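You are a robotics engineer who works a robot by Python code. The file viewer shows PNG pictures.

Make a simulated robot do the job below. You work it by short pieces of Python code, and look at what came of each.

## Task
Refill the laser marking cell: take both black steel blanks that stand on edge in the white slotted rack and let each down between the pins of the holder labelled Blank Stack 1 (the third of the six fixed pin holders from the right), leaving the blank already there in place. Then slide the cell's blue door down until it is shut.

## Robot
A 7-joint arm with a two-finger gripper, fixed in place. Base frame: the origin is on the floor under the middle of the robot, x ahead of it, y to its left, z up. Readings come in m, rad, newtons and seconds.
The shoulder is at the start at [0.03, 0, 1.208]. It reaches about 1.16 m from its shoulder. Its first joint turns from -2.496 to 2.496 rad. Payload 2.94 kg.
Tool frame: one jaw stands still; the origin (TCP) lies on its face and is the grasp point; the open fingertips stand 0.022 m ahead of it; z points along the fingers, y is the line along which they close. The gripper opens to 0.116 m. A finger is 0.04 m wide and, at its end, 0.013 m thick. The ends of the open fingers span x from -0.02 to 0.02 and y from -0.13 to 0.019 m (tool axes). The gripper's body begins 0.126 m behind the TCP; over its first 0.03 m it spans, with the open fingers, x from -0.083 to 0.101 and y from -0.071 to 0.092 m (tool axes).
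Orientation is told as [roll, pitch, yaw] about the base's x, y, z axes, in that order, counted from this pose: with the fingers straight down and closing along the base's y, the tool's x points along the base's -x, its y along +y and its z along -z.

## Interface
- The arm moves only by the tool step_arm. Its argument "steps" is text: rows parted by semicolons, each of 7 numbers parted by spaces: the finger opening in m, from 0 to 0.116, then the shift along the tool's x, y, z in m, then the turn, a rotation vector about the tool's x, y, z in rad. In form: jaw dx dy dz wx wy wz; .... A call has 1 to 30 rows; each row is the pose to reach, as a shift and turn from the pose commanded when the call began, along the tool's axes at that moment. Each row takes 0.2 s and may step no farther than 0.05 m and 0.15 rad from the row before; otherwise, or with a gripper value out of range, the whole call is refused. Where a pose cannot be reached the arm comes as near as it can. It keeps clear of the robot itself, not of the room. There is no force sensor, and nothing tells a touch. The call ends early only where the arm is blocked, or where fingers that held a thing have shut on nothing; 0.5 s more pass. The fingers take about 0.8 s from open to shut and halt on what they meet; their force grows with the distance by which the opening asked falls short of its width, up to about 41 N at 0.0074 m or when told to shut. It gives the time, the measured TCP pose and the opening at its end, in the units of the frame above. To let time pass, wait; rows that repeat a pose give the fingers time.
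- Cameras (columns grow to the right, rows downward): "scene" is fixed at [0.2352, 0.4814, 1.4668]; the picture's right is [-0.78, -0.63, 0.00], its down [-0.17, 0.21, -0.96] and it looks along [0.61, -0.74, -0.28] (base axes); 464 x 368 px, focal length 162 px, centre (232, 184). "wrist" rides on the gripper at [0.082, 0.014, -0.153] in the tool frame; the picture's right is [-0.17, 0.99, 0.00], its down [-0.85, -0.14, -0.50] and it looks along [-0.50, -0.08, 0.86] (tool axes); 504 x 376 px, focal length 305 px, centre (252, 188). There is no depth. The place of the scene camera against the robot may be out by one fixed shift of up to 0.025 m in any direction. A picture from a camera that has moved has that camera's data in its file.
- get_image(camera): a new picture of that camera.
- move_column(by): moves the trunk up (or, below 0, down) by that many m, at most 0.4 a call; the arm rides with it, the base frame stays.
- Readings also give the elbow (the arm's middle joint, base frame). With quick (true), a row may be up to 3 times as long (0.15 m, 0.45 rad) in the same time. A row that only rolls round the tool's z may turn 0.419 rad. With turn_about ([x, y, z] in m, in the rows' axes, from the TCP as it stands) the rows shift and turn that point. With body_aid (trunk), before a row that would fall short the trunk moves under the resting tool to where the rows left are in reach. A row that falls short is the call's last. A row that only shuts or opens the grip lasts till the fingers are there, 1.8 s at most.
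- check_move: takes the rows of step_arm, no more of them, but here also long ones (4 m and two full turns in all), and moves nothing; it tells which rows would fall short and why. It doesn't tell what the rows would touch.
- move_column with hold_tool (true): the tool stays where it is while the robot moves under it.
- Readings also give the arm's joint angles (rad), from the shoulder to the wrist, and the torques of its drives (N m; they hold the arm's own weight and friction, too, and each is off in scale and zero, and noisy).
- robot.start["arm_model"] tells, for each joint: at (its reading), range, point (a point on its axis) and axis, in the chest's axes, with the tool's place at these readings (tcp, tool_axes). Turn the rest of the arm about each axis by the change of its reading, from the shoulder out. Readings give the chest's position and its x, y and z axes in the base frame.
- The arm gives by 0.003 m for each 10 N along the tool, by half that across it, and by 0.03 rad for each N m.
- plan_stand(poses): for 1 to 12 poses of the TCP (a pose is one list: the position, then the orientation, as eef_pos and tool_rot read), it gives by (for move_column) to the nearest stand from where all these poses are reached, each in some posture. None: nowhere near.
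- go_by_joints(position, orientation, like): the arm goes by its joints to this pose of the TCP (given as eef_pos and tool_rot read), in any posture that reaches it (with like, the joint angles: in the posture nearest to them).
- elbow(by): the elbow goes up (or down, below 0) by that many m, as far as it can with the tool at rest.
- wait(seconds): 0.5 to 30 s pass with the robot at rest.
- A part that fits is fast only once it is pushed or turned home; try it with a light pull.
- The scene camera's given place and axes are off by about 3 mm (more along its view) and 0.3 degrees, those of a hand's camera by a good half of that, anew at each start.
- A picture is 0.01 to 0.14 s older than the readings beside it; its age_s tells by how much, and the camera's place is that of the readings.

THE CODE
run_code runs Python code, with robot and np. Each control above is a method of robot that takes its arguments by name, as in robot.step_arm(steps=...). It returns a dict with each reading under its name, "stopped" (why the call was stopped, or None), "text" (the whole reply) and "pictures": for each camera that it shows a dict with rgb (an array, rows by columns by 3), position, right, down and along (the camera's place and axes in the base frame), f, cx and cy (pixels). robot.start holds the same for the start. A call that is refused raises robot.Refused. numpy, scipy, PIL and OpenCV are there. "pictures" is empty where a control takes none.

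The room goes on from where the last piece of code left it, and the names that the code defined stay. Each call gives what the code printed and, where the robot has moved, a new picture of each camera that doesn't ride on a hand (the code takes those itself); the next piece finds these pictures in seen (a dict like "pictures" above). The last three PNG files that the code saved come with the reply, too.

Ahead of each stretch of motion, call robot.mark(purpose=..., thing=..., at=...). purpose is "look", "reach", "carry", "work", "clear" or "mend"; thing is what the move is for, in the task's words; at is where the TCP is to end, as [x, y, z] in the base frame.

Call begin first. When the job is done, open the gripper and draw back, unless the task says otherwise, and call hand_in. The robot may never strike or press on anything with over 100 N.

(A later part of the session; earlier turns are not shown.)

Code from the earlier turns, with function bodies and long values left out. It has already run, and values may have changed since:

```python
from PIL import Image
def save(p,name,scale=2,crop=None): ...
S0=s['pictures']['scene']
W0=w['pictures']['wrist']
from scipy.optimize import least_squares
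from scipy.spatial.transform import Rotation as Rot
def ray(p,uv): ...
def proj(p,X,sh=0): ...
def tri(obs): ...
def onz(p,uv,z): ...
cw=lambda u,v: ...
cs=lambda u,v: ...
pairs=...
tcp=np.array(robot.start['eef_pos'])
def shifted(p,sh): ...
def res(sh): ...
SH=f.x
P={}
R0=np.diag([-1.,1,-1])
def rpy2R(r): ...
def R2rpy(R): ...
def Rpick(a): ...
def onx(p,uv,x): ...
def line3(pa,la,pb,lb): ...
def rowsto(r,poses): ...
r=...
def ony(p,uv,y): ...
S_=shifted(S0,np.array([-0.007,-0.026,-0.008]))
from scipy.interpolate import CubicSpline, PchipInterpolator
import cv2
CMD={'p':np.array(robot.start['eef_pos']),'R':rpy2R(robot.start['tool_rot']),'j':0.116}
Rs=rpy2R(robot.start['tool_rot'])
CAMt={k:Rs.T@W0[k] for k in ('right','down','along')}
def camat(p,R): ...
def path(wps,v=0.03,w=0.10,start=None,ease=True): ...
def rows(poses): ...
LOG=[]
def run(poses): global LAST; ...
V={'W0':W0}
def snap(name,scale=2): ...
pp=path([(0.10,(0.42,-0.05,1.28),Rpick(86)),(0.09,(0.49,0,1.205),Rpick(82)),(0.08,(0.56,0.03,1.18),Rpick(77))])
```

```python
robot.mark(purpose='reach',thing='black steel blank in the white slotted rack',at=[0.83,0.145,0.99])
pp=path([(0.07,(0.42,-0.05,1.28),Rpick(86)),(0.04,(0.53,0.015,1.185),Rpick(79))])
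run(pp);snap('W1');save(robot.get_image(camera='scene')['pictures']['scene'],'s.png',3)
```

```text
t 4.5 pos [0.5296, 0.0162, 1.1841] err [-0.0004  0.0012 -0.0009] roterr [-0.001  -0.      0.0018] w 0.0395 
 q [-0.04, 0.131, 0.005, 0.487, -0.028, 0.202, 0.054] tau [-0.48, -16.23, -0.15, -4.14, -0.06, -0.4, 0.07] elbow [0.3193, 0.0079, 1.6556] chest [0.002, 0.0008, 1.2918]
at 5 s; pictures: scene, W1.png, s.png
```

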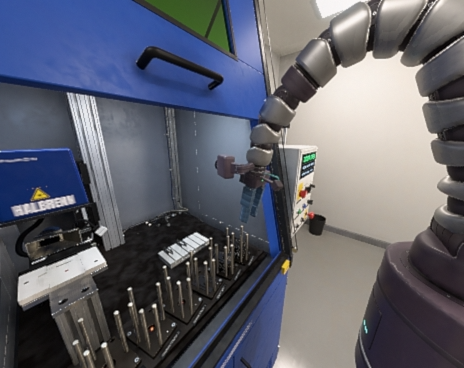

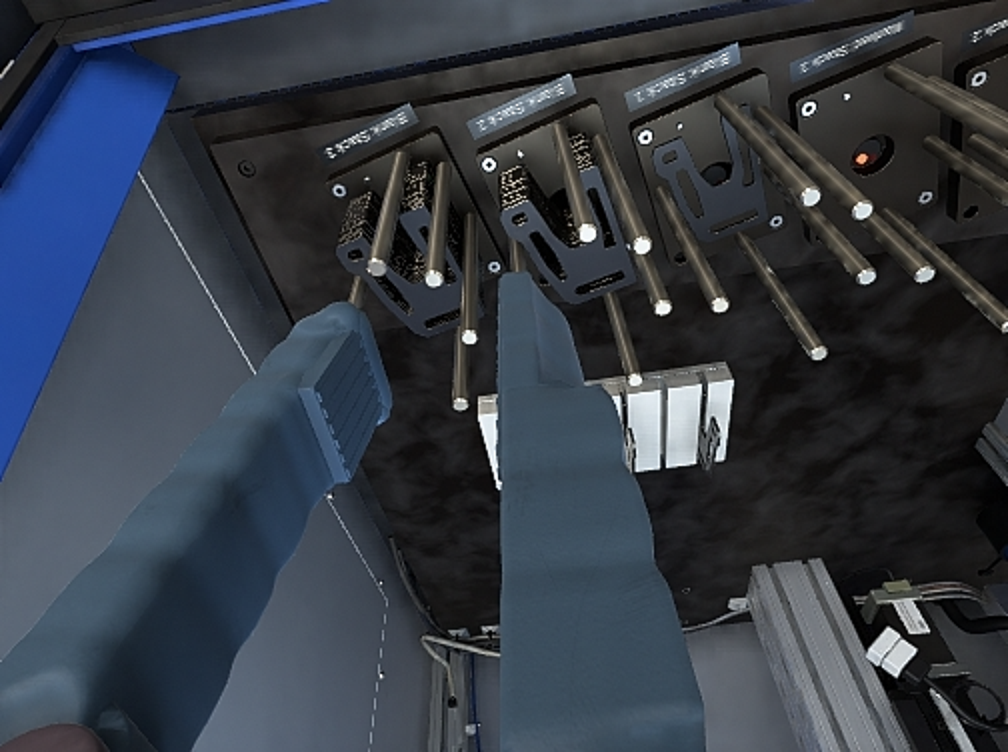

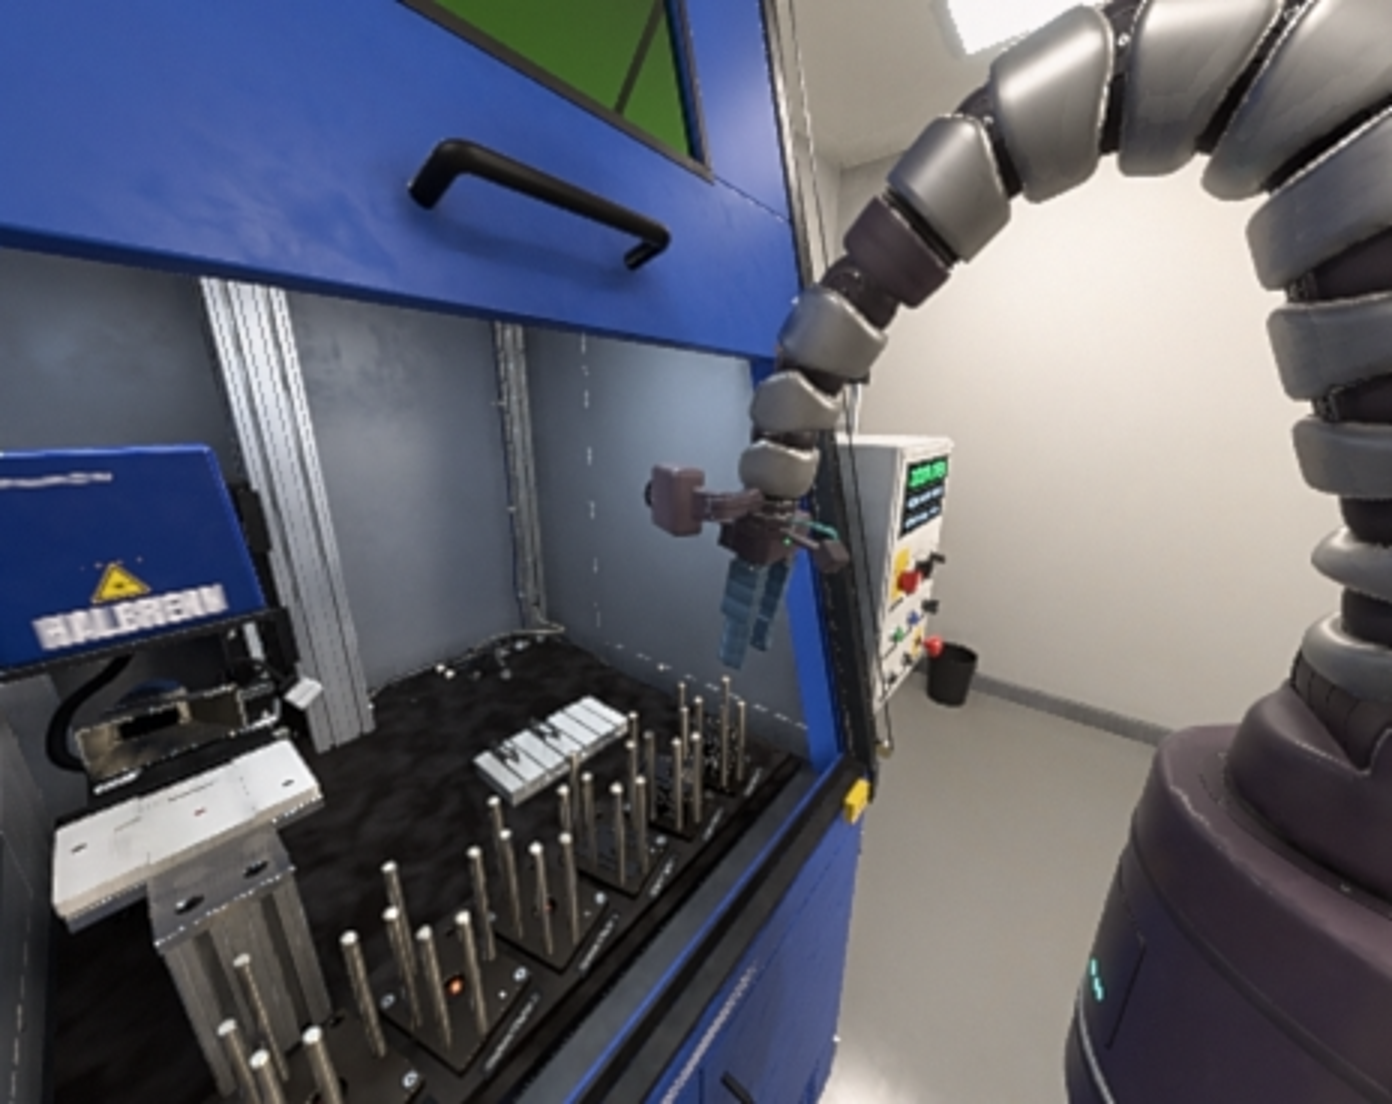

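```python
W1=V['W1'];S1=robot.get_image(camera='scene')['pictures']['scene']
save(W1,'a.png',7,(270,15,450,195));save(S1,'s.png',10,(205,135,295,235));save(W1,'b.png',14,(295,172,375,245))
```

```text
at 5 s; pictures: a.png, s.png, b.png
```

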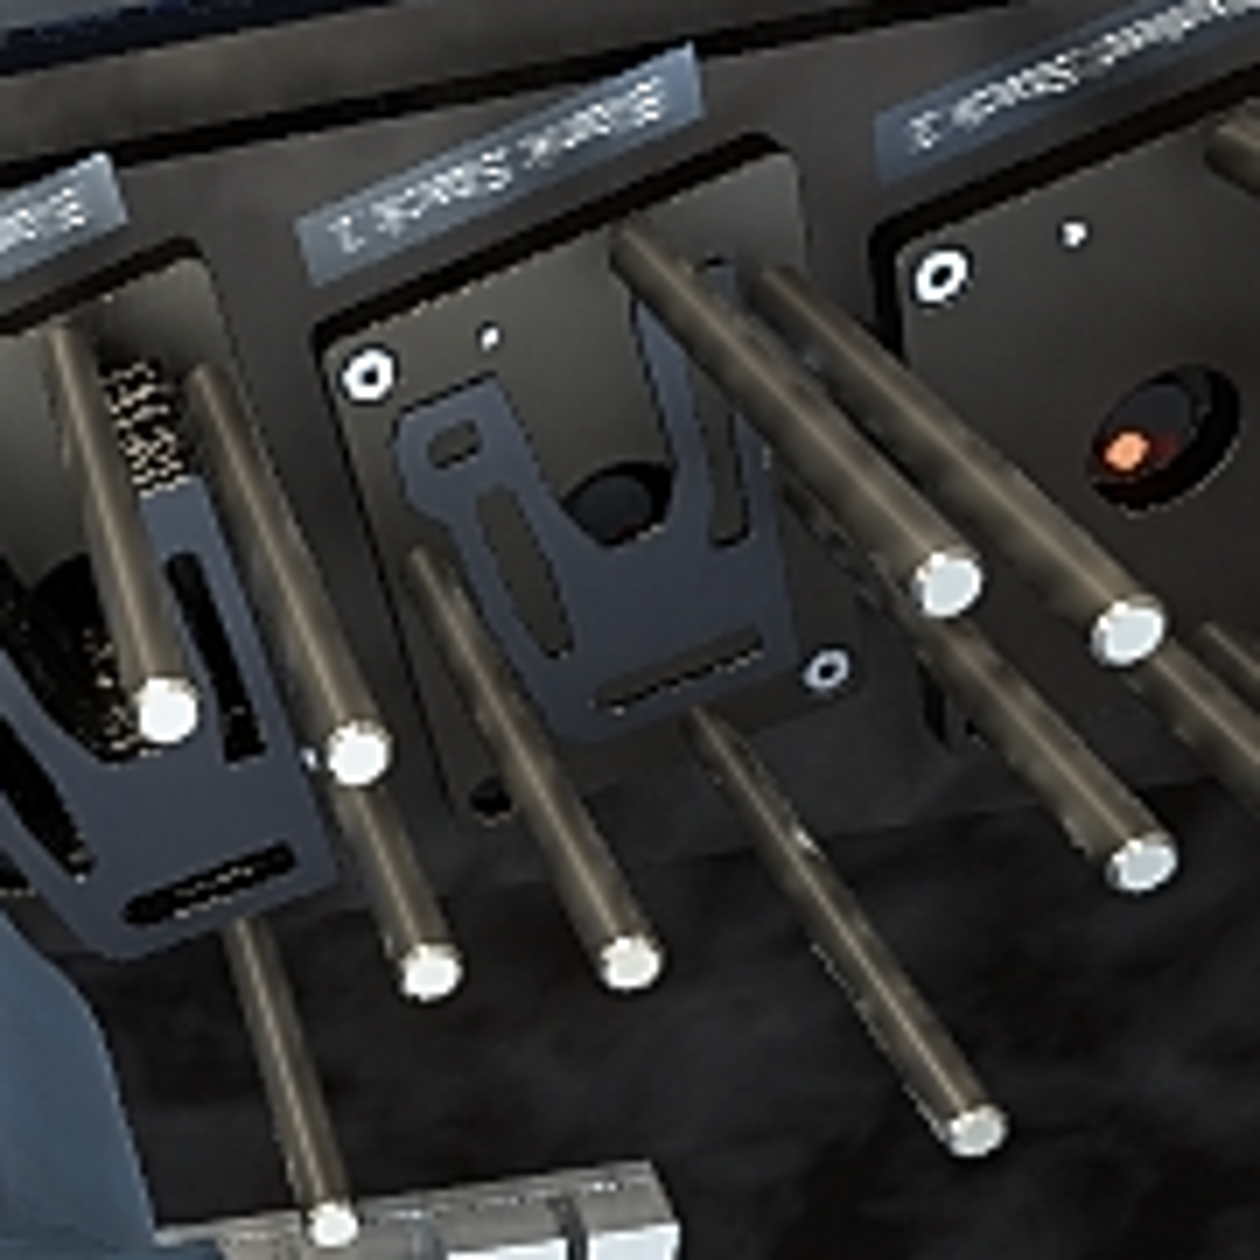

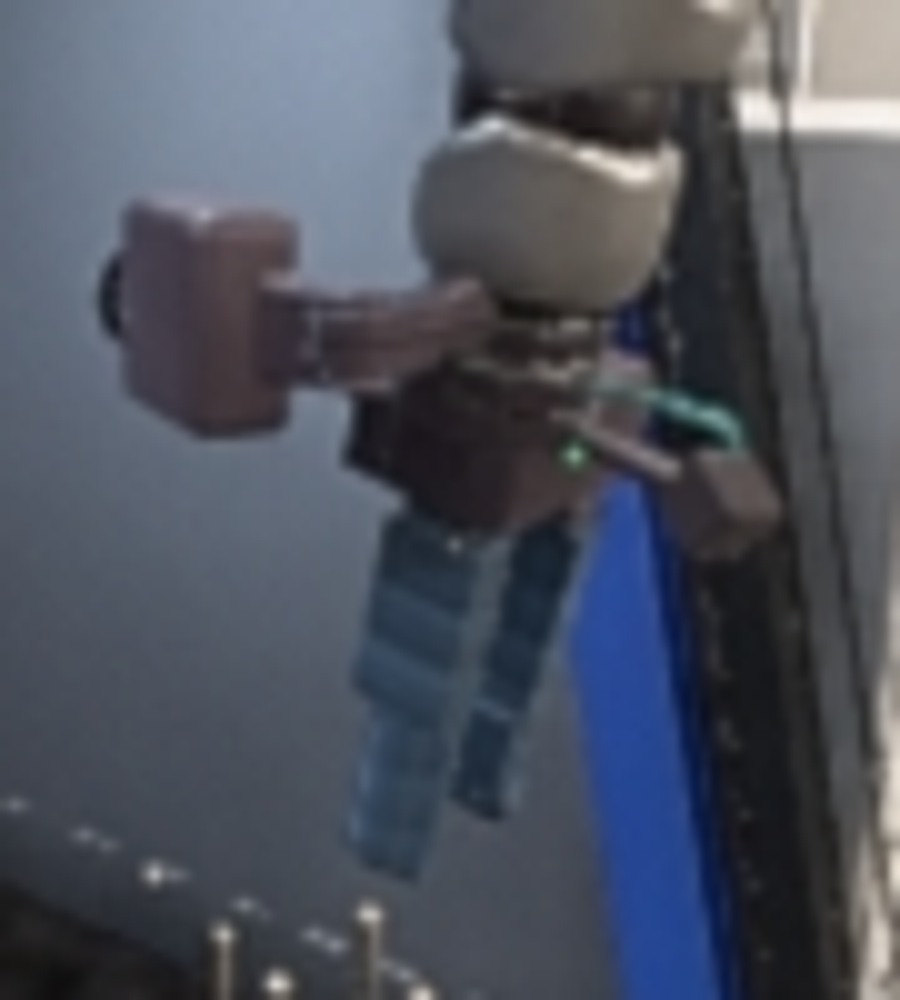

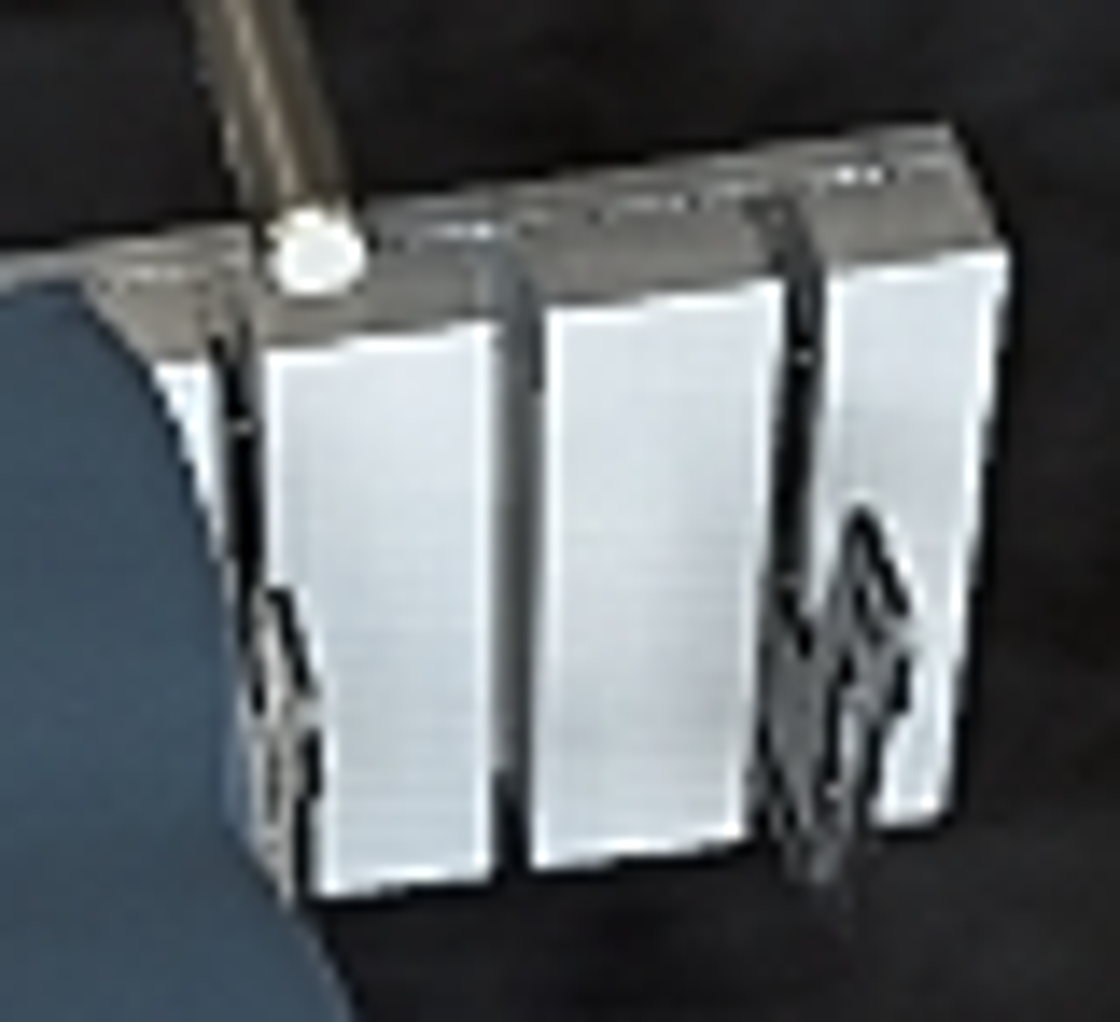

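```python
ca=lambda u,v:np.array([270+u/7,15+v/7]); cb=lambda u,v:np.array([295+u/14,172+v/14])
OBS=[]
for k,(a,b) in pairs.items(): OBS+=[(k,'W0',cw(*a))]+([(k,'S',cs(*b))] if k not in('2r','3b') else [])
for k,a in {'3f':(948,583),'3fl':(1127,632),'3l':(1141,863),'3r':(631,963),'3b':(976,1131),'2f':(167,711),'2fl':(358,754),'2l':(430,971),'2b':(332,1225),'s3':(368,374),'s3b':(827,668),'s4':(940,275),'d3':(490,337),'d4':(1074,234)}.items(): OBS.append((k,'W1',ca(*a)))
for k,a in {'s3':(588,261),'s4':(848,220),'s3b':(812,399),'d3':(644,246),'d4':(906,204)}.items(): OBS.append((k,'W0',cw(*a)))
OBS+=[('s3','S',cs(642,600)),('s4','S',cs(481,753)),('4r','W1',np.array([924/2,272.5/2]))]
c0=lambda u,v:np.array([305+u/14,195+v/14]); c1=lambda u,v:np.array([150+u/14,225+v/14])
OBS+=[('rk_fl','W0',c0(1003,167)),('rk_bl','W0',c0(980,598)),('rk_fl','W1',cb(1008,247)),('rk_bl','W1',cb(945,815)),('rk_fl','S',c1(292,552)),('rk_bl','S',c1(106,400))]
V['S']=S0
TOOLOBS=[(tcp,Rs,np.array([250+356/6,852/6])),(W1['tcp'],W1['R'],np.array([205+385/10,135+868/10]))]
def corr(name,x,names):
    p=V[name];q=dict(p)
    if name=='S':
        Rr=Rot.from_rotvec(x[9:12]).as_matrix();dp=x[6:9]
    else:
        R=p.get('R',Rs)
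        e=x[12+6*names.index(name):][:6] if name in names else np.zeros(6)
        Rr=Rot.from_rotvec(R@x[3:6]+e[3:]).as_matrix();dp=R@x[:3]+e[:3]
    q['position']=p['position']+dp
    for k in ('right','down','along'): q[k]=Rr@p[k]
    return q
def BA(verbose=True):
    global P,C,XB,NB
    names=sorted({o[1] for o in OBS}-{'S'});keys=sorted({o[0] for o in OBS if sum(a[0]==o[0] for a in OBS)>1})
    n=12+6*len(names)
    X0=[tri([(V[v],uv) for k2,v,uv in OBS if k2==k])[0] for k in keys]
    def f(x):
        Cc={v:corr(v,x,names) for v in names+['S']};X=dict(zip(keys,x[n:].reshape(-1,3)))
        r=[(proj(Cc[v],X[k])-uv)/(0.3 if not k.startswith(('rk','b')) else 0.6) for k,v,uv in OBS if k in X]
        for p,R,uv in TOOLOBS: r.append((proj(Cc['S'],p+R@[0,0.006,0.022])-uv)/0.8)
        r+=[x[:3]/0.002,x[3:6]/0.003,x[6:9]/0.02,x[9:12]/0.005,(x[12:n].reshape(-1,6)/[.0006,.0006,.0006,.0015,.0015,.0015]).ravel()]
        z=np.array([X[k][2] for k in keys if k[0] in '234']);r.append((z-z.mean())/0.0003)
        z=np.array([X[k][2] for k in keys if k[0]=='s']);r.append((z-z.mean())/0.0003)
        z=np.array([X[k][2] for k in keys if k[:2]=='rk']);r.append((z-z.mean())/0.0003)
        return np.concatenate(r)
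    s=least_squares(f,np.r_[np.zeros(n),np.ravel(X0)],x_scale=0.001,loss='soft_l1',f_scale=2)
    x=s.x;XB=x;NB=names;C={v:corr(v,x,names) for v in V};P=dict(zip(keys,x[n:].reshape(-1,3)))
    sd=np.sqrt(np.diag(np.linalg.inv(s.jac.T@s.jac)))
    print('rms',np.sqrt(np.mean(s.fun**2)),'mount',x[:6],'scene',x[6:12]);
    if verbose:
        print(dict(zip(names,x[12:n].reshape(-1,6))))
        for k,e in zip(keys,sd[n:].reshape(-1,3)): print(k,P[k],e)
    for k,v,uv in OBS:
        if k in P and np.linalg.norm(proj(C[v],P[k])-uv)>1: print('  big',k,v,proj(C[v],P[k])-uv)
BA()
def rect(c,o,ex,ey,nx,ny,res,gain=1.0):
    u,v=np.meshgrid(np.arange(nx)+.5,np.arange(ny)+.5)
    X=np.array(o)+u[...,None]*res*np.array(ex)+v[...,None]*res*np.array(ey)
    uv=(proj(c,X)-0.5).astype(np.float32)
    return np.clip(cv2.remap(c['rgb'],uv[...,0],uv[...,1],cv2.INTER_CUBIC)*gain,0,255).astype(np.uint8)
```

```text
rms 0.35592300947678235 mount [-0.0002 -0.0002 -0.0008 -0.0011 -0.0048  0.0024] scene [-0.0126 -0.0094 -0.0043 -0.0041  0.0008  0.0025]
{'W0': array([ 0.0004, -0.    ,  0.0001,  0.0001, -0.0008, -0.0003]), 'W1': array([-0.0003,  0.    , -0.0001,  0.0002, -0.0002, -0.0002])}
2b [0.6614 0.0738 1.0617] [0.0022 0.0022 0.0022]
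2f [0.5638 0.0538 1.0616] [0.0019 0.0021 0.0022]
2fl [0.575  0.0791 1.0617] [0.0019 0.0021 0.0022]
2l [0.6135 0.0892 1.0616] [0.0021 0.0021 0.0022]
3b [0.661  0.1757 1.0617] [0.0023 0.0023 0.0023]
3f [0.5636 0.1554 1.0617] [0.0019 0.0022 0.0022]
3fl [0.5751 0.1804 1.0617] [0.002  0.0022 0.0022]
3l [0.6135 0.1907 1.0617] [0.0021 0.0023 0.0022]
3r [0.6174 0.1187 1.0616] [0.0021 0.0021 0.0023]
4b [0.6612 0.2772 1.0617] [0.0024 0.0024 0.0023]
4f [0.5638 0.257  1.0616] [0.0021 0.0024 0.0023]
4fl [0.5751 0.2821 1.0617] [0.0022 0.0024 0.0023]
4l [0.613  0.2919 1.0616] [0.0023 0.0024 0.0023]
4r [0.6168 0.2197 1.0616] [0.0021 0.0023 0.0022]
d3 [0.5735 0.1294 0.9305] [0.0086 0.0061 0.021 ]
d4 [0.5717 0.229  0.9348] [0.0044 0.0053 0.0099]
rk_bl [0.9212 0.1857 0.922 ] [0.0046 0.0028 0.0039]
rk_fl [0.8094 0.1852 0.922 ] [0.0038 0.0027 0.0039]
s3 [0.5772 0.108  0.9283] [0.0022 0.0023 0.0029]
s3b [0.6535 0.1997 0.9283] [0.0026 0.0024 0.0029]
s4 [0.5774 0.2097 0.9284] [0.0023 0.0024 0.0029]
at 5 s; pictures: none, as the robot has not moved
```

```python
def topview(c,z,name,gain=1.8,o=(0.69,0.22),n=(1040,1200),res=0.000125,extra=None):
    im=rect(c,[o[0],o[1],z],[0,-1,0],[-1,0,0],n[0],n[1],res,gain).copy()
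    f=lambda X:(int((o[1]-X[1])/res),int((o[0]-X[0])/res))
    for k in P:
        if k[0] in '234': cv2.circle(im,f(P[k]),int(0.0048/res),(255,0,0),1)
    if extra is not None:
        for e in extra: cv2.polylines(im,[np.array([f(X) for X in e])],True,(0,255,0),1)
    Image.fromarray(im).save(name)
topview(C['W1'],0.930,'a.png')
print('pin dia',68/7/304.8*((P['2f']-C['W1']['position'])@C['W1']['along']))
for uv in [(1008,247),(826,268),(783,283),(545,310),(495,322),(262,350),(215,358),(750,835),(530,870),(490,873),(313,897)]: print(uv,onz(C['W1'],cb(*uv),0.922))
```

```text
pin dia 0.009095845185206933
(1008, 247) [0.8094 0.1853 0.922 ]
(826, 268) [0.8086 0.1625 0.922 ]
(783, 283) [0.8102 0.1572 0.922 ]
(545, 310) [0.809  0.1271 0.922 ]
(495, 322) [0.8099 0.1208 0.922 ]
(262, 350) [0.809  0.0911 0.922 ]
(215, 358) [0.8092 0.085  0.922 ]
(750, 835) [0.9196 0.158  0.922 ]
(530, 870) [0.921  0.1265 0.922 ]
(490, 873) [0.9205 0.1208 0.922 ]
(313, 897) [0.9207 0.0952 0.922 ]
at 5 s; pictures: a.png
```

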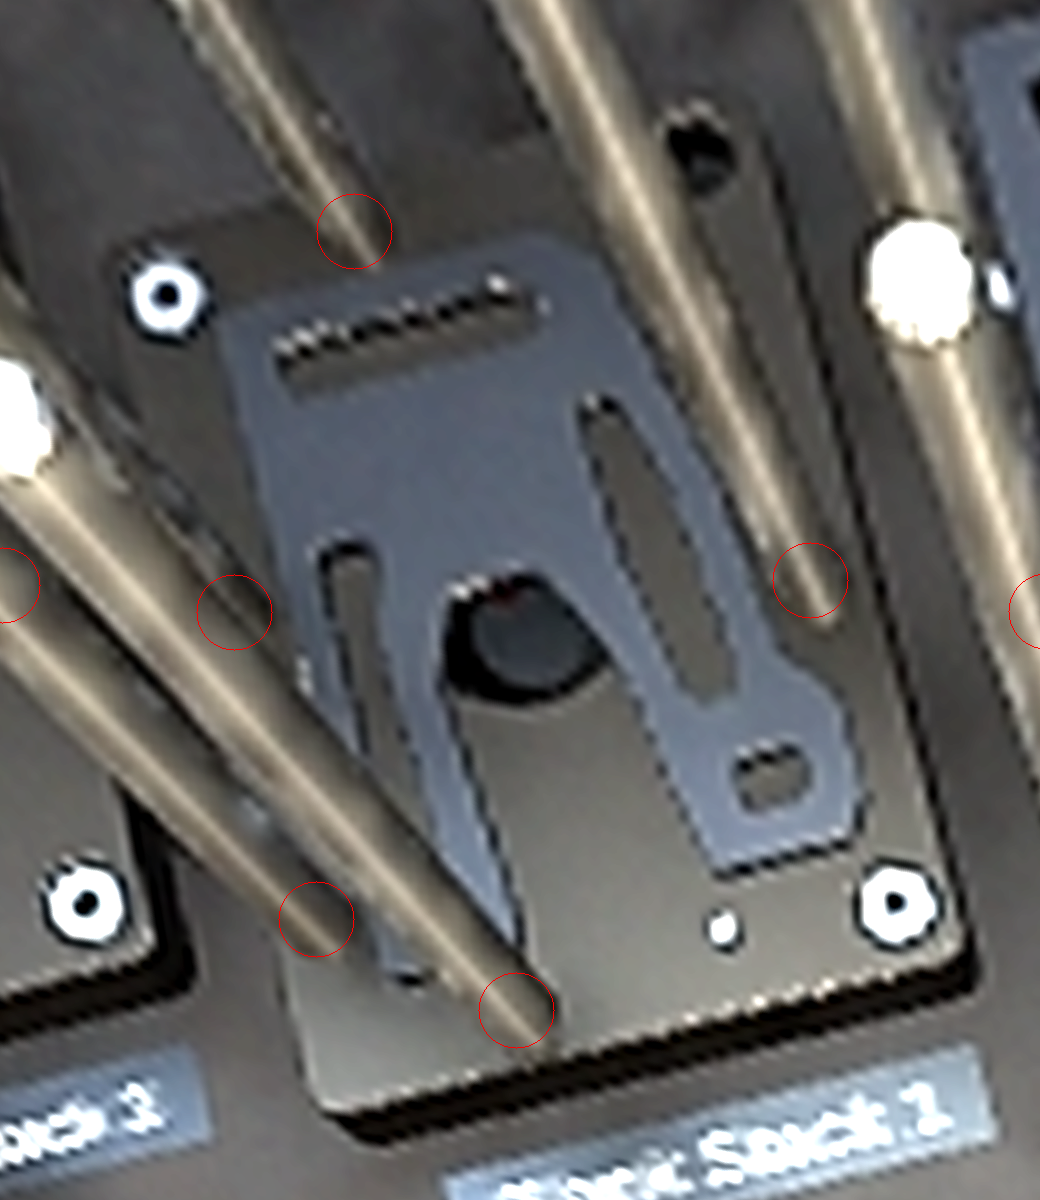

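```python
ct=camat(np.zeros(3),np.eye(3));ct['position']=ct['position']+XB[:3]
for k in ('right','down','along'): ct[k]=Rot.from_rotvec(XB[3:6]).apply(ct[k])
def toolview(p,x,name):
    c=dict(ct);c['rgb']=p['rgb'];res=0.00016
    im=rect(c,[x,-0.14,0.04],[0,1,0],[0,0,-1],1125,1000,res,1.6).copy()
    for y in np.arange(-0.14,0.041,0.01):
        u=int((y+0.14)/res);cv2.line(im,(u,0),(u,1000),(255,255,0) if abs(y)<1e-6 else (90,90,0),1);cv2.putText(im,'%d'%round(y*1000),(u,12),0,0.4,(255,0,0))
    for z in np.arange(-0.12,0.041,0.01):
        v=int((0.04-z)/res);cv2.line(im,(0,v),(1125,v),(255,255,0) if abs(z)<1e-6 else (90,90,0),1);cv2.putText(im,'%d'%round(z*1000),(0,v),0,0.4,(255,0,0))
    Image.fromarray(im).save(name)
toolview(W1,0.019,'a.png');toolview(W0,0.019,'b.png')
def boxpts(x,y,z): return np.array([[a,b,c] for a in x for b in y for c in z])
E=[(0,1),(2,3),(4,5),(6,7),(0,2),(1,3),(4,6),(5,7),(0,4),(1,5),(2,6),(3,7)]
def overlay(rgb,c,crop,sc,boxes,p,R,gain=1.5):
    im=np.array(Image.fromarray(np.clip(rgb*gain,0,255).astype(np.uint8)).crop(crop).resize(((crop[2]-crop[0])*sc,(crop[3]-crop[1])*sc),Image.BICUBIC))
    for b in boxes:
        uv=((proj(c,p+boxpts(*b)@R.T)-crop[:2])*sc).astype(int)
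        for i,j in E: cv2.line(im,tuple(map(int,uv[i])),tuple(map(int,uv[j])),(0,255,0),1)
    return im
bx=[((-.02,.02),(0,.024),(-.126,.022)),((-.03,.03),(-.045,.03),(-.175,-.126))]
a=overlay(S0['rgb'],C['S'],(270,30,370,150),8,bx,tcp,Rs);b=overlay(S1['rgb'],C['S'],(210,135,290,231),10,bx,W1['tcp'],W1['R'])
Image.fromarray(np.hstack([a,b])).save('s.png')
```

```text
at 5 s; pictures: a.png, b.png, s.png
```

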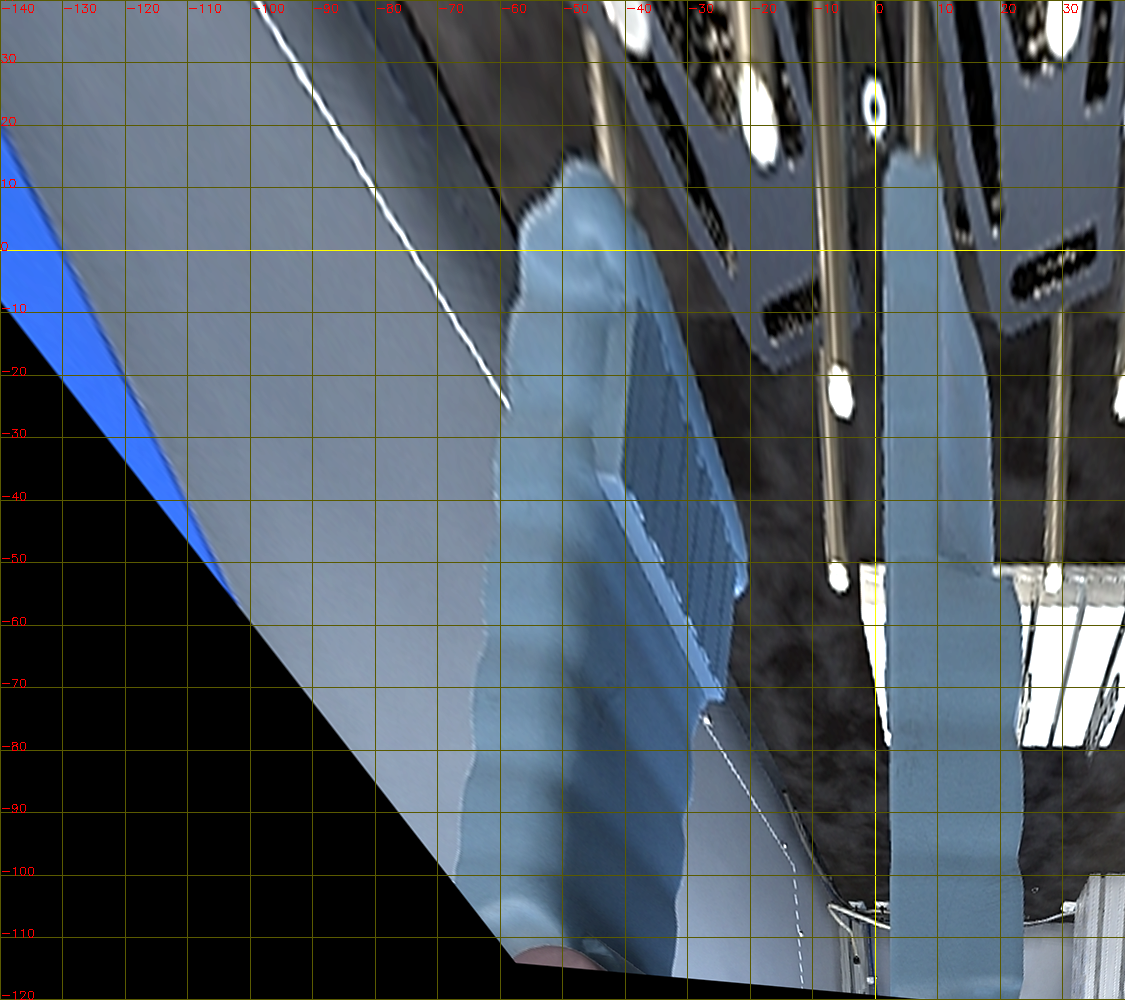

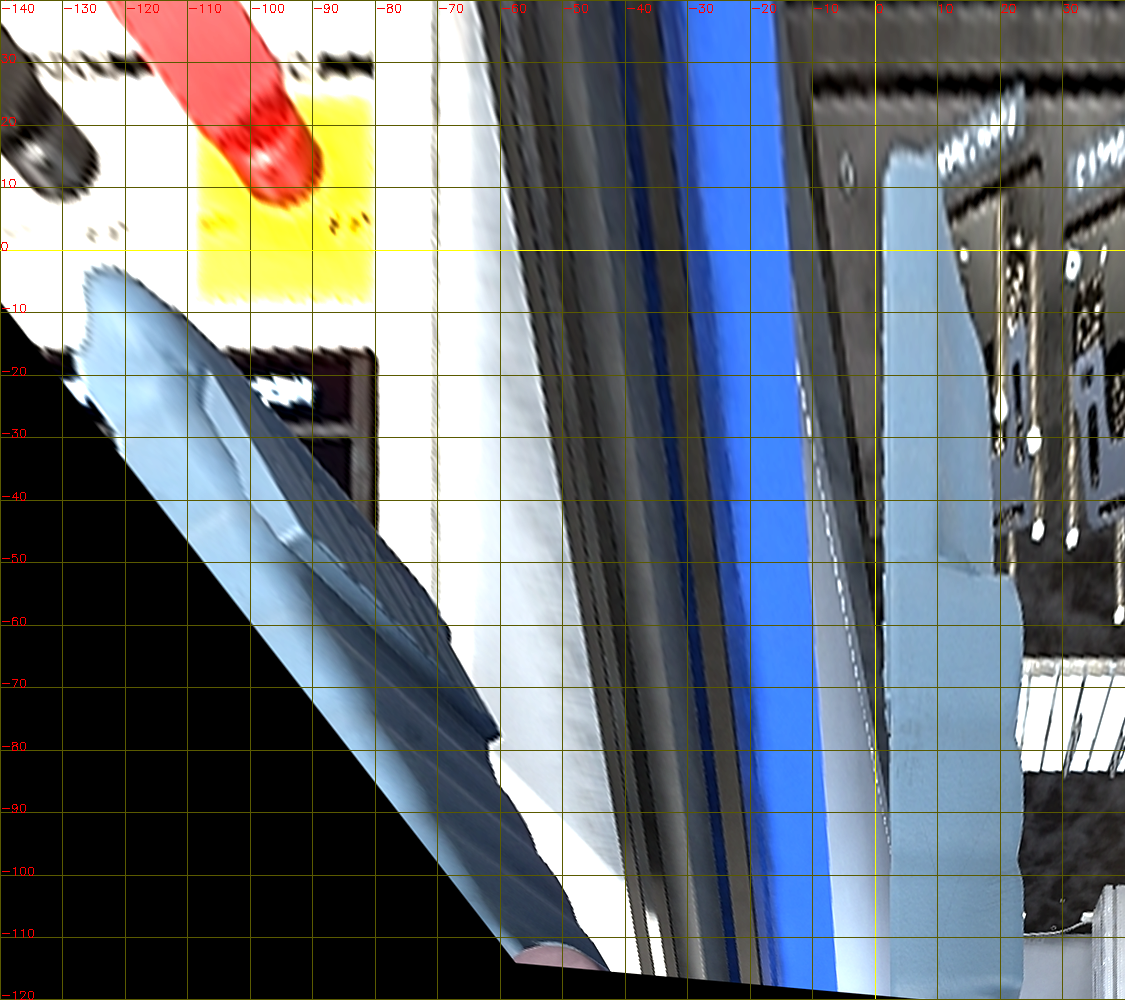

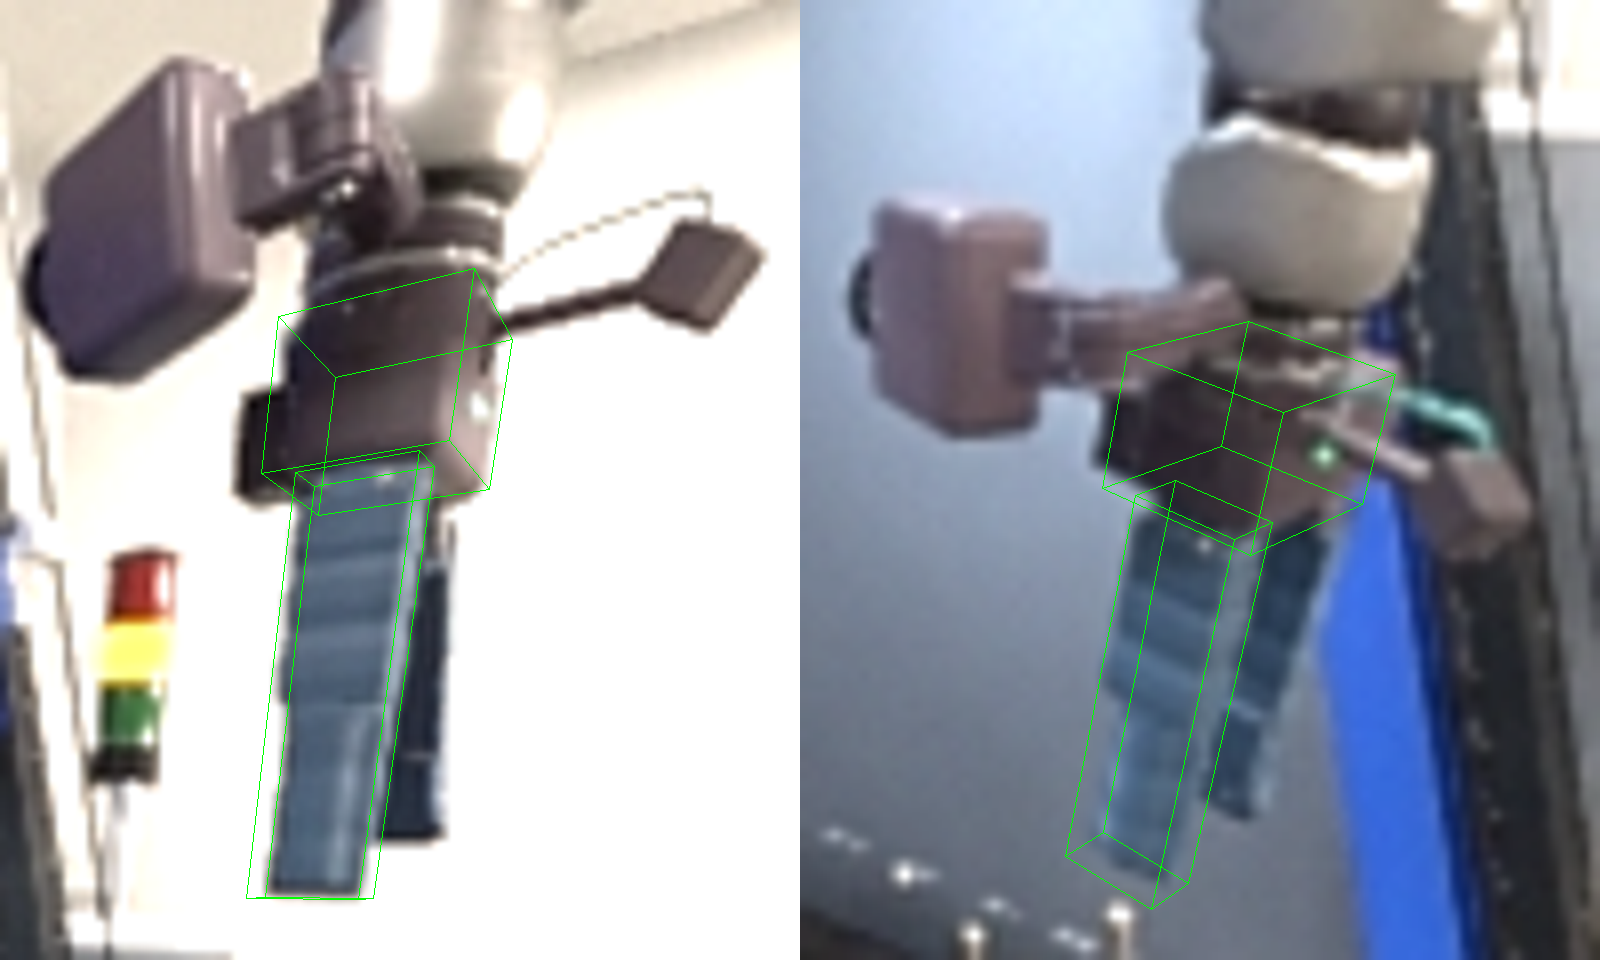

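```python
px2w=lambda u,v:np.array([0.69-v*0.000125,0.22-u*0.000125,0.93])
yaw=np.radians(14.5);U=np.array([np.cos(yaw),np.sin(yaw),0]);Vv=np.array([-np.sin(yaw),np.cos(yaw),0]);O=px2w(215,315)
def touv(L): return np.array([[(px2w(*a)-O)@U,(px2w(*a)-O)@Vv,0] for a in L])
OUT=touv([(215,315),(535,228),(600,258),(780,655),(835,695),(865,790),(850,838),(715,875),(612,655),(550,570),(455,595),(440,680),(520,930),(500,958),(388,985)])
HOLES=[touv([(275,345),(510,282),(535,335),(295,402)]),touv([(315,545),(370,538),(425,820),(380,830)]),touv([(575,400),(615,395),(690,520),(738,690),(695,705),(620,570)]),touv([(730,760),(800,742),(812,795),(745,815)])]
print(OUT*1000);print({k:np.round([(P[k]-O)@U*1000,(P[k]-O)@Vv*1000],1) for k in P if k[0] in '23'})
def dens(L,step=0.002,closed=True):
    L=np.array(L,float);o=[]
    for a,b in zip(L,np.roll(L,-1,0) if closed else L[1:]):
        n=max(1,int(np.linalg.norm(b-a)/step));o+=[a+(b-a)*t/n for t in range(n)]
    return np.array(o)
def hw(z): return np.interp(z,[-0.126,-0.05,-0.049,0.022],[0.02,0.02,0.019,0.0165])
def finger(prof):
    q=dens(prof,0.003);return np.array([[s*hw(z),y,z] for y,z in q for s in np.linspace(-1,1,9)])
FIX=finger([(0,0.022),(0.010,0.022),(0.013,0.008),(0.018,-0.015),(0.019,-0.05),(0.024,-0.055),(0.024,-0.126),(0.002,-0.126)])
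MOV0=finger([(-0.040,0.012),(-0.048,0.022),(-0.053,0.022),(-0.060,0.007),(-0.0625,-0.05),(-0.067,-0.10),(-0.071,-0.135),(-0.048,-0.135),(-0.048,-0.03),(-0.043,-0.03)])
HG=np.array([0,-0.057,-0.135])
def mov(j): return HG+Rot.from_euler('x',(j-0.0395)/0.1405).apply(MOV0-HG)
def boxs(x,y,z,s=0.005):
    g=[np.linspace(a,b,max(2,int((b-a)/s)+1)) for a,b in (x,y,z)];G=np.stack(np.meshgrid(*g,indexing='ij'),-1);m=np.ones(G.shape[:3],bool);m[1:-1,1:-1,1:-1]=False;return G[m]
BODY=np.vstack([boxs((-.028,.03),(-.071,.028),(-.155,-.124)),boxs((-.03,.03),(-.05,.03),(-.2,-.155)),boxs((-.048,-.028),(-.05,.01),(-.16,-.124))])
Rc=np.c_[ct['right'],ct['down'],ct['along']]
CAMB=np.vstack([ct['position']+boxs((-.015,.015),(-.015,.015),(-.026,.002))@Rc.T,dens([[0.03,0.005,-0.158],[0.085,0.014,-0.162]])])
sph=Rot.random(500,random_state=0).apply([0,0,1.])
BALL=np.vstack([sph*0.04+[0,0,-0.235],sph*0.045+[0,0,-0.29]])
BOX=boxs((-.125,-.02),(0.0,.105),(-.245,-.15),0.01)
def hand(j): return dict(fix=FIX,mov=mov(j),body=BODY,cam=CAMB,ball=BALL,box=BOX)
def allpins():
    pitch=np.mean([P['4'+k]-P['2'+k] for k in ('f','fl','l','b')],0)/2
    return {str(i)+k:P['3'+k]+(i-3)*pitch for i in range(1,7) for k in ('f','fl','l','r','b')}
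PINS=allpins();PR=0.0046
def pinclear(X,names=False):
    K=list(PINS);A=np.array([PINS[k] for k in K])
    dr=np.linalg.norm(X[:,None,:2]-A[None,:,:2],axis=2)-PR;dz=X[:,None,2]-A[None,:,2]
    d=np.where(dz>0,np.hypot(np.maximum(dr,0),dz),np.maximum(dr,dz)).min(0)
    return (round(d.min()*1000,1),K[d.argmin()]) if names else d.min()
def Rtb(a):  # tool axes in blank frame (u,v,n)
    a=np.radians(a);z=np.array([np.cos(a),np.sin(a),0]);y=np.array([0,0,1.]);return np.c_[np.cross(y,z),y,z]
RH=np.c_[U,Vv,[0,0,1]]
H=hand(0.004);HP=np.vstack([H['fix'],H['mov'],H['body'][::2],H['cam']])
print(mov(0.002)[4],len(HP))
for a in (30,35,40,45,50,55,60,65):
    best=[]
    for gu in (-0.075,-0.068,-0.06,-0.045,-0.03,-0.015):
        for gv in (-0.044,-0.052):
          for psi in range(20,95,5):
            Rb=RH@Rot.from_euler('x',-psi,degrees=True).as_matrix();p=O+Rb@[gu,gv,0.002];R=Rb@Rtb(a)
            best.append((pinclear(p+HP@R.T,True),gu,gv,psi))
    print(a,sorted(best,reverse=True)[:4])
```

```text
[[  0.       0.       0.    ]
 [  0.5134 -41.4488   0.    ]
 [ -5.1515 -48.3761   0.    ]
 [-58.8294 -57.7343   0.    ]
 [-65.3915 -63.1384   0.    ]
 [-77.8271 -63.7957   0.    ]
 [-83.1666 -60.4781   0.    ]
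 [-83.4191 -42.9826   0.    ]
 [-53.5714 -37.4032   0.    ]
 [-41.3444 -32.5603   0.    ]
 [-41.3966 -20.2811   0.    ]
 [-51.2137 -15.8056   0.    ]
 [-83.9721 -17.6627   0.    ]
 [-86.7347 -14.366    0.    ]
 [-86.4968   0.0331   0.    ]]
{'2b': array([ -19.5, -118.2]), '2f': array([-118.9, -113.1]), '2fl': array([-101.8,  -91.4]), '2l': array([-61.9, -91.3]), '3b': array([  5.7, -19.4]), '3f': array([-93.6, -14.7]), '3fl': array([-76.3,   6.6]), '3l': array([-36.6,   7. ]), '3r': array([-50.8, -63.7])}
[ 0.     -0.0018  0.0023] 3215
30 [((np.float64(2.1), '3l'), -0.03, -0.044, 85), ((np.float64(1.4), '3l'), -0.03, -0.052, 85), ((np.float64(-1.1), '3fl'), -0.03, -0.044, 90), ((np.float64(-1.1), '3fl'), -0.03, -0.052, 90)]
35 [((np.float64(1.7), '3l'), -0.03, -0.044, 85), ((np.float64(1.0), '3l'), -0.03, -0.052, 85), ((np.float64(-1.1), '3fl'), -0.03, -0.044, 90), ((np.float64(-1.1), '3fl'), -0.03, -0.052, 90)]
40 [((np.float64(1.4), '3l'), -0.03, -0.044, 85), ((np.float64(0.7), '3l'), -0.03, -0.052, 85), ((np.float64(-1.3), '3fl'), -0.03, -0.044, 90), ((np.float64(-1.3), '3fl'), -0.03, -0.052, 90)]
45 [((np.float64(1.1), '3l'), -0.03, -0.044, 85), ((np.float64(0.4), '3l'), -0.03, -0.052, 85), ((np.float64(-1.4), '3fl'), -0.03, -0.044, 90), ((np.float64(-1.4), '3fl'), -0.03, -0.052, 90)]
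50 [((np.float64(0.6), '3l'), -0.03, -0.044, 85), ((np.float64(-0.1), '3l'), -0.03, -0.052, 85), ((np.float64(-1.4), '3fl'), -0.03, -0.052, 90), ((np.float64(-1.5), '3fl'), -0.03, -0.044, 90)]
55 [((np.float64(0.2), '3l'), -0.03, -0.044, 85), ((np.float64(-0.5), '3l'), -0.03, -0.052, 85), ((np.float64(-1.4), '3fl'), -0.03, -0.052, 90), ((np.float64(-1.5), '3fl'), -0.03, -0.044, 90)]
60 [((np.float64(-1.3), '3l'), -0.03, -0.044, 85), ((np.float64(-1.3), '3l'), -0.03, -0.052, 85), ((np.float64(-1.4), '3fl'), -0.03, -0.052, 90), ((np.float64(-1.5), '3fl'), -0.03, -0.044, 90)]
65 [((np.float64(-2.3), '3b'), -0.015, -0.044, 90), ((np.float64(-2.3), '3b'), -0.015, -0.052, 90), ((np.float64(-2.7), '3l'), -0.03, -0.044, 90), ((np.float64(-2.7), '3l'), -0.03, -0.052, 90)]
at 5 s; pictures: none, as the robot has not moved
```

```python
OUTD=dens(OUT,0.001)
def Rplace(az,el,roll=0):
    z=np.array([1.,0,0]);y=np.array([0,0,1.]);B=np.c_[np.cross(y,z),y,z]
    return Rot.from_euler('ZYX',[az,el,roll],degrees=True).as_matrix()@B
def b2t(a,g,X): return (X-[g[0],g[1],0.002])@Rtb(a)
NEAR=np.array([PINS[k] for k in ('3f','3fl','3l','3r','3b','2f','2fl','2l','2r','1fl','1f')])
def pc(X):
    dr=np.linalg.norm(X[:,None,:2]-NEAR[None,:,:2],axis=2)-PR;dz=X[:,None,2]-NEAR[None,:,2]
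    return np.where(dz>0,np.hypot(np.maximum(dr,0),dz),np.maximum(dr,dz)).min(0)
from scipy.optimize import minimize
side=lambda F:F[np.abs(F[:,0])>0.0164]
HS=np.vstack([side(H['fix']),side(H['mov']),H['body'][::3],H['cam'][::2]])
def fitplace(a,g,el,zlow=0.932,k=2.5,roll=None):
    Bt=b2t(a,g,OUTD);az0=14.5+np.degrees(np.arctan(np.tan(np.radians(a))/np.cos(np.radians(el))))-1
    def pose(x):
        R=Rplace(az0+x[2],el,x[3] if roll is None else roll);Bw=Bt@R.T
        p=(O+OUTD@RH.T).mean(0)-Bw.mean(0)+[x[0]/1000,x[1]/1000,0];p[2]=zlow-Bw[:,2].min();return p,R
    def con(x):
        p,R=pose(x);return np.r_[pc(p+HS@R.T)*1000,k*1000*pc(p+Bt@R.T)[:5]]-x[4]
    s=minimize(lambda x:-x[4],np.zeros(5),constraints=dict(type='ineq',fun=con),bounds=[(-4,4),(-4,4),(-10,5),(-20,20),(None,None)],method='SLSQP',options=dict(eps=0.02,maxiter=40))
    p,R=pose(s.x);return p,R,az0+s.x[2],s.x[3],pinclear(p+HP@R.T,True),pc(p+Bt@R.T)[:5]*1000,(p+HP@R.T)[:,2].min()
for a in (25,30,34,38,42,46):
  for el in (20,30,40):
    o=[]
    for g in ((-0.060,-0.045),(-0.064,-0.045),(-0.068,-0.045),(-0.072,-0.045)):
        f=fitplace(a,g,el);o.append((min(f[4][0],2.5*f[5].min()),g,f))
    m,g,f=max(o,key=lambda t:t[0]);print(a,el,g,'az %.1f roll %.1f'%f[2:4],f[4],f[5].round(1),'zmin %.3f'%f[6],f[0])
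```

```text
25 20 (-0.072, -0.045) az 40.2 roll -1.9 (np.float64(5.1), '3r') [2.  2.  2.8 3.3 4.9] zmin 0.938 [0.5928 0.1328 0.963 ]
25 30 (-0.072, -0.045) az 31.9 roll -10.3 (np.float64(5.9), '3r') [2.4 2.4 9.3 2.4 9.3] zmin 0.952 [0.5904 0.1338 0.9774]
25 40 (-0.072, -0.045) az 34.8 roll -9.3 (np.float64(5.7), '3r') [ 3.6  2.3  8.9  4.  14.7] zmin 0.966 [0.5935 0.1359 0.989 ]
30 20 (-0.072, -0.045) az 41.1 roll -2.3 (np.float64(5.2), '2fl') [2.1 2.1 5.8 2.1 5. ] zmin 0.938 [0.5909 0.1321 0.963 ]
30 30 (-0.072, -0.045) az 37.2 roll -8.7 (np.float64(6.1), '3r') [2.4 2.4 9.3 2.4 8.5] zmin 0.952 [0.5905 0.1339 0.9765]
30 40 (-0.072, -0.045) az 49.6 roll -1.2 (np.float64(-2.9), '2fl') [ 8.4  3.8  5.3 -0.5  7.9] zmin 0.967 [0.6022 0.1365 0.9881]
34 20 (-0.072, -0.045) az 43.0 roll -2.5 (np.float64(4.6), '2fl') [1.8 1.8 6.9 1.8 5.2] zmin 0.937 [0.5894 0.1321 0.9628]
34 30 (-0.072, -0.045) az 49.8 roll -0.5 (np.float64(-3.0), '2fl') [ 8.1  4.4  6.6 -0.1  2.7] zmin 0.953 [0.6001 0.1334 0.9761]
34 40 (-0.072, -0.045) az 59.3 roll -2.2 (np.float64(-4.0), '2fl') [1.5 4.  1.5 2.9 9.8] zmin 0.967 [0.5984 0.1377 0.988 ]
38 20 (-0.072, -0.045) az 50.8 roll -0.2 (np.float64(-3.2), '2fl') [ 7.1  4.2  6.9 -0.2 -0.5] zmin 0.938 [0.5971 0.1315 0.9627]
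38 30 (-0.064, -0.045) az 48.7 roll 16.5 (np.float64(-2.7), '2fl') [11.7 -1.1 -0.4  8.8 10.8] zmin 0.948 [0.5974 0.141  0.9737]
38 40 (-0.064, -0.045) az 57.9 roll -1.9 (np.float64(-4.0), '2fl') [ 1.2  3.2  4.6  5.9 11.9] zmin 0.962 [0.6018 0.139  0.9837]
42 20 (-0.064, -0.045) az 58.6 roll -0.9 (np.float64(-3.6), '2fl') [1.  1.  1.1 5.5 4.5] zmin 0.936 [0.5995 0.1365 0.9603]
42 30 (-0.072, -0.045) az 61.1 roll -0.1 (np.float64(-3.6), '2f') [1.8 4.3 4.3 3.9 6.6] zmin 0.953 [0.5953 0.134  0.9755]
42 40 (-0.06, -0.045) az 64.7 roll -2.4 (np.float64(-3.9), '3r') [5.  6.3 5.7 1.2 5. ] zmin 0.960 [0.6118 0.1403 0.9813]
46 20 (-0.064, -0.045) az 59.3 roll -0.7 (np.float64(-3.8), '2fl') [1.2 1.2 3.6 4.5 4.8] zmin 0.935 [0.5981 0.1354 0.96  ]
46 30 (-0.064, -0.045) az 63.3 roll -1.2 (np.float64(-3.4), '2fl') [2.7 3.5 4.5 4.8 4.9] zmin 0.949 [0.6025 0.137  0.9719]
46 40 (-0.064, -0.045) az 59.2 roll -1.9 (np.float64(-3.8), '2fl') [ 1.2  3.8  9.8  5.5 12. ] zmin 0.961 [0.5992 0.1373 0.9825]
at 5 s; pictures: none, as the robot has not moved
```

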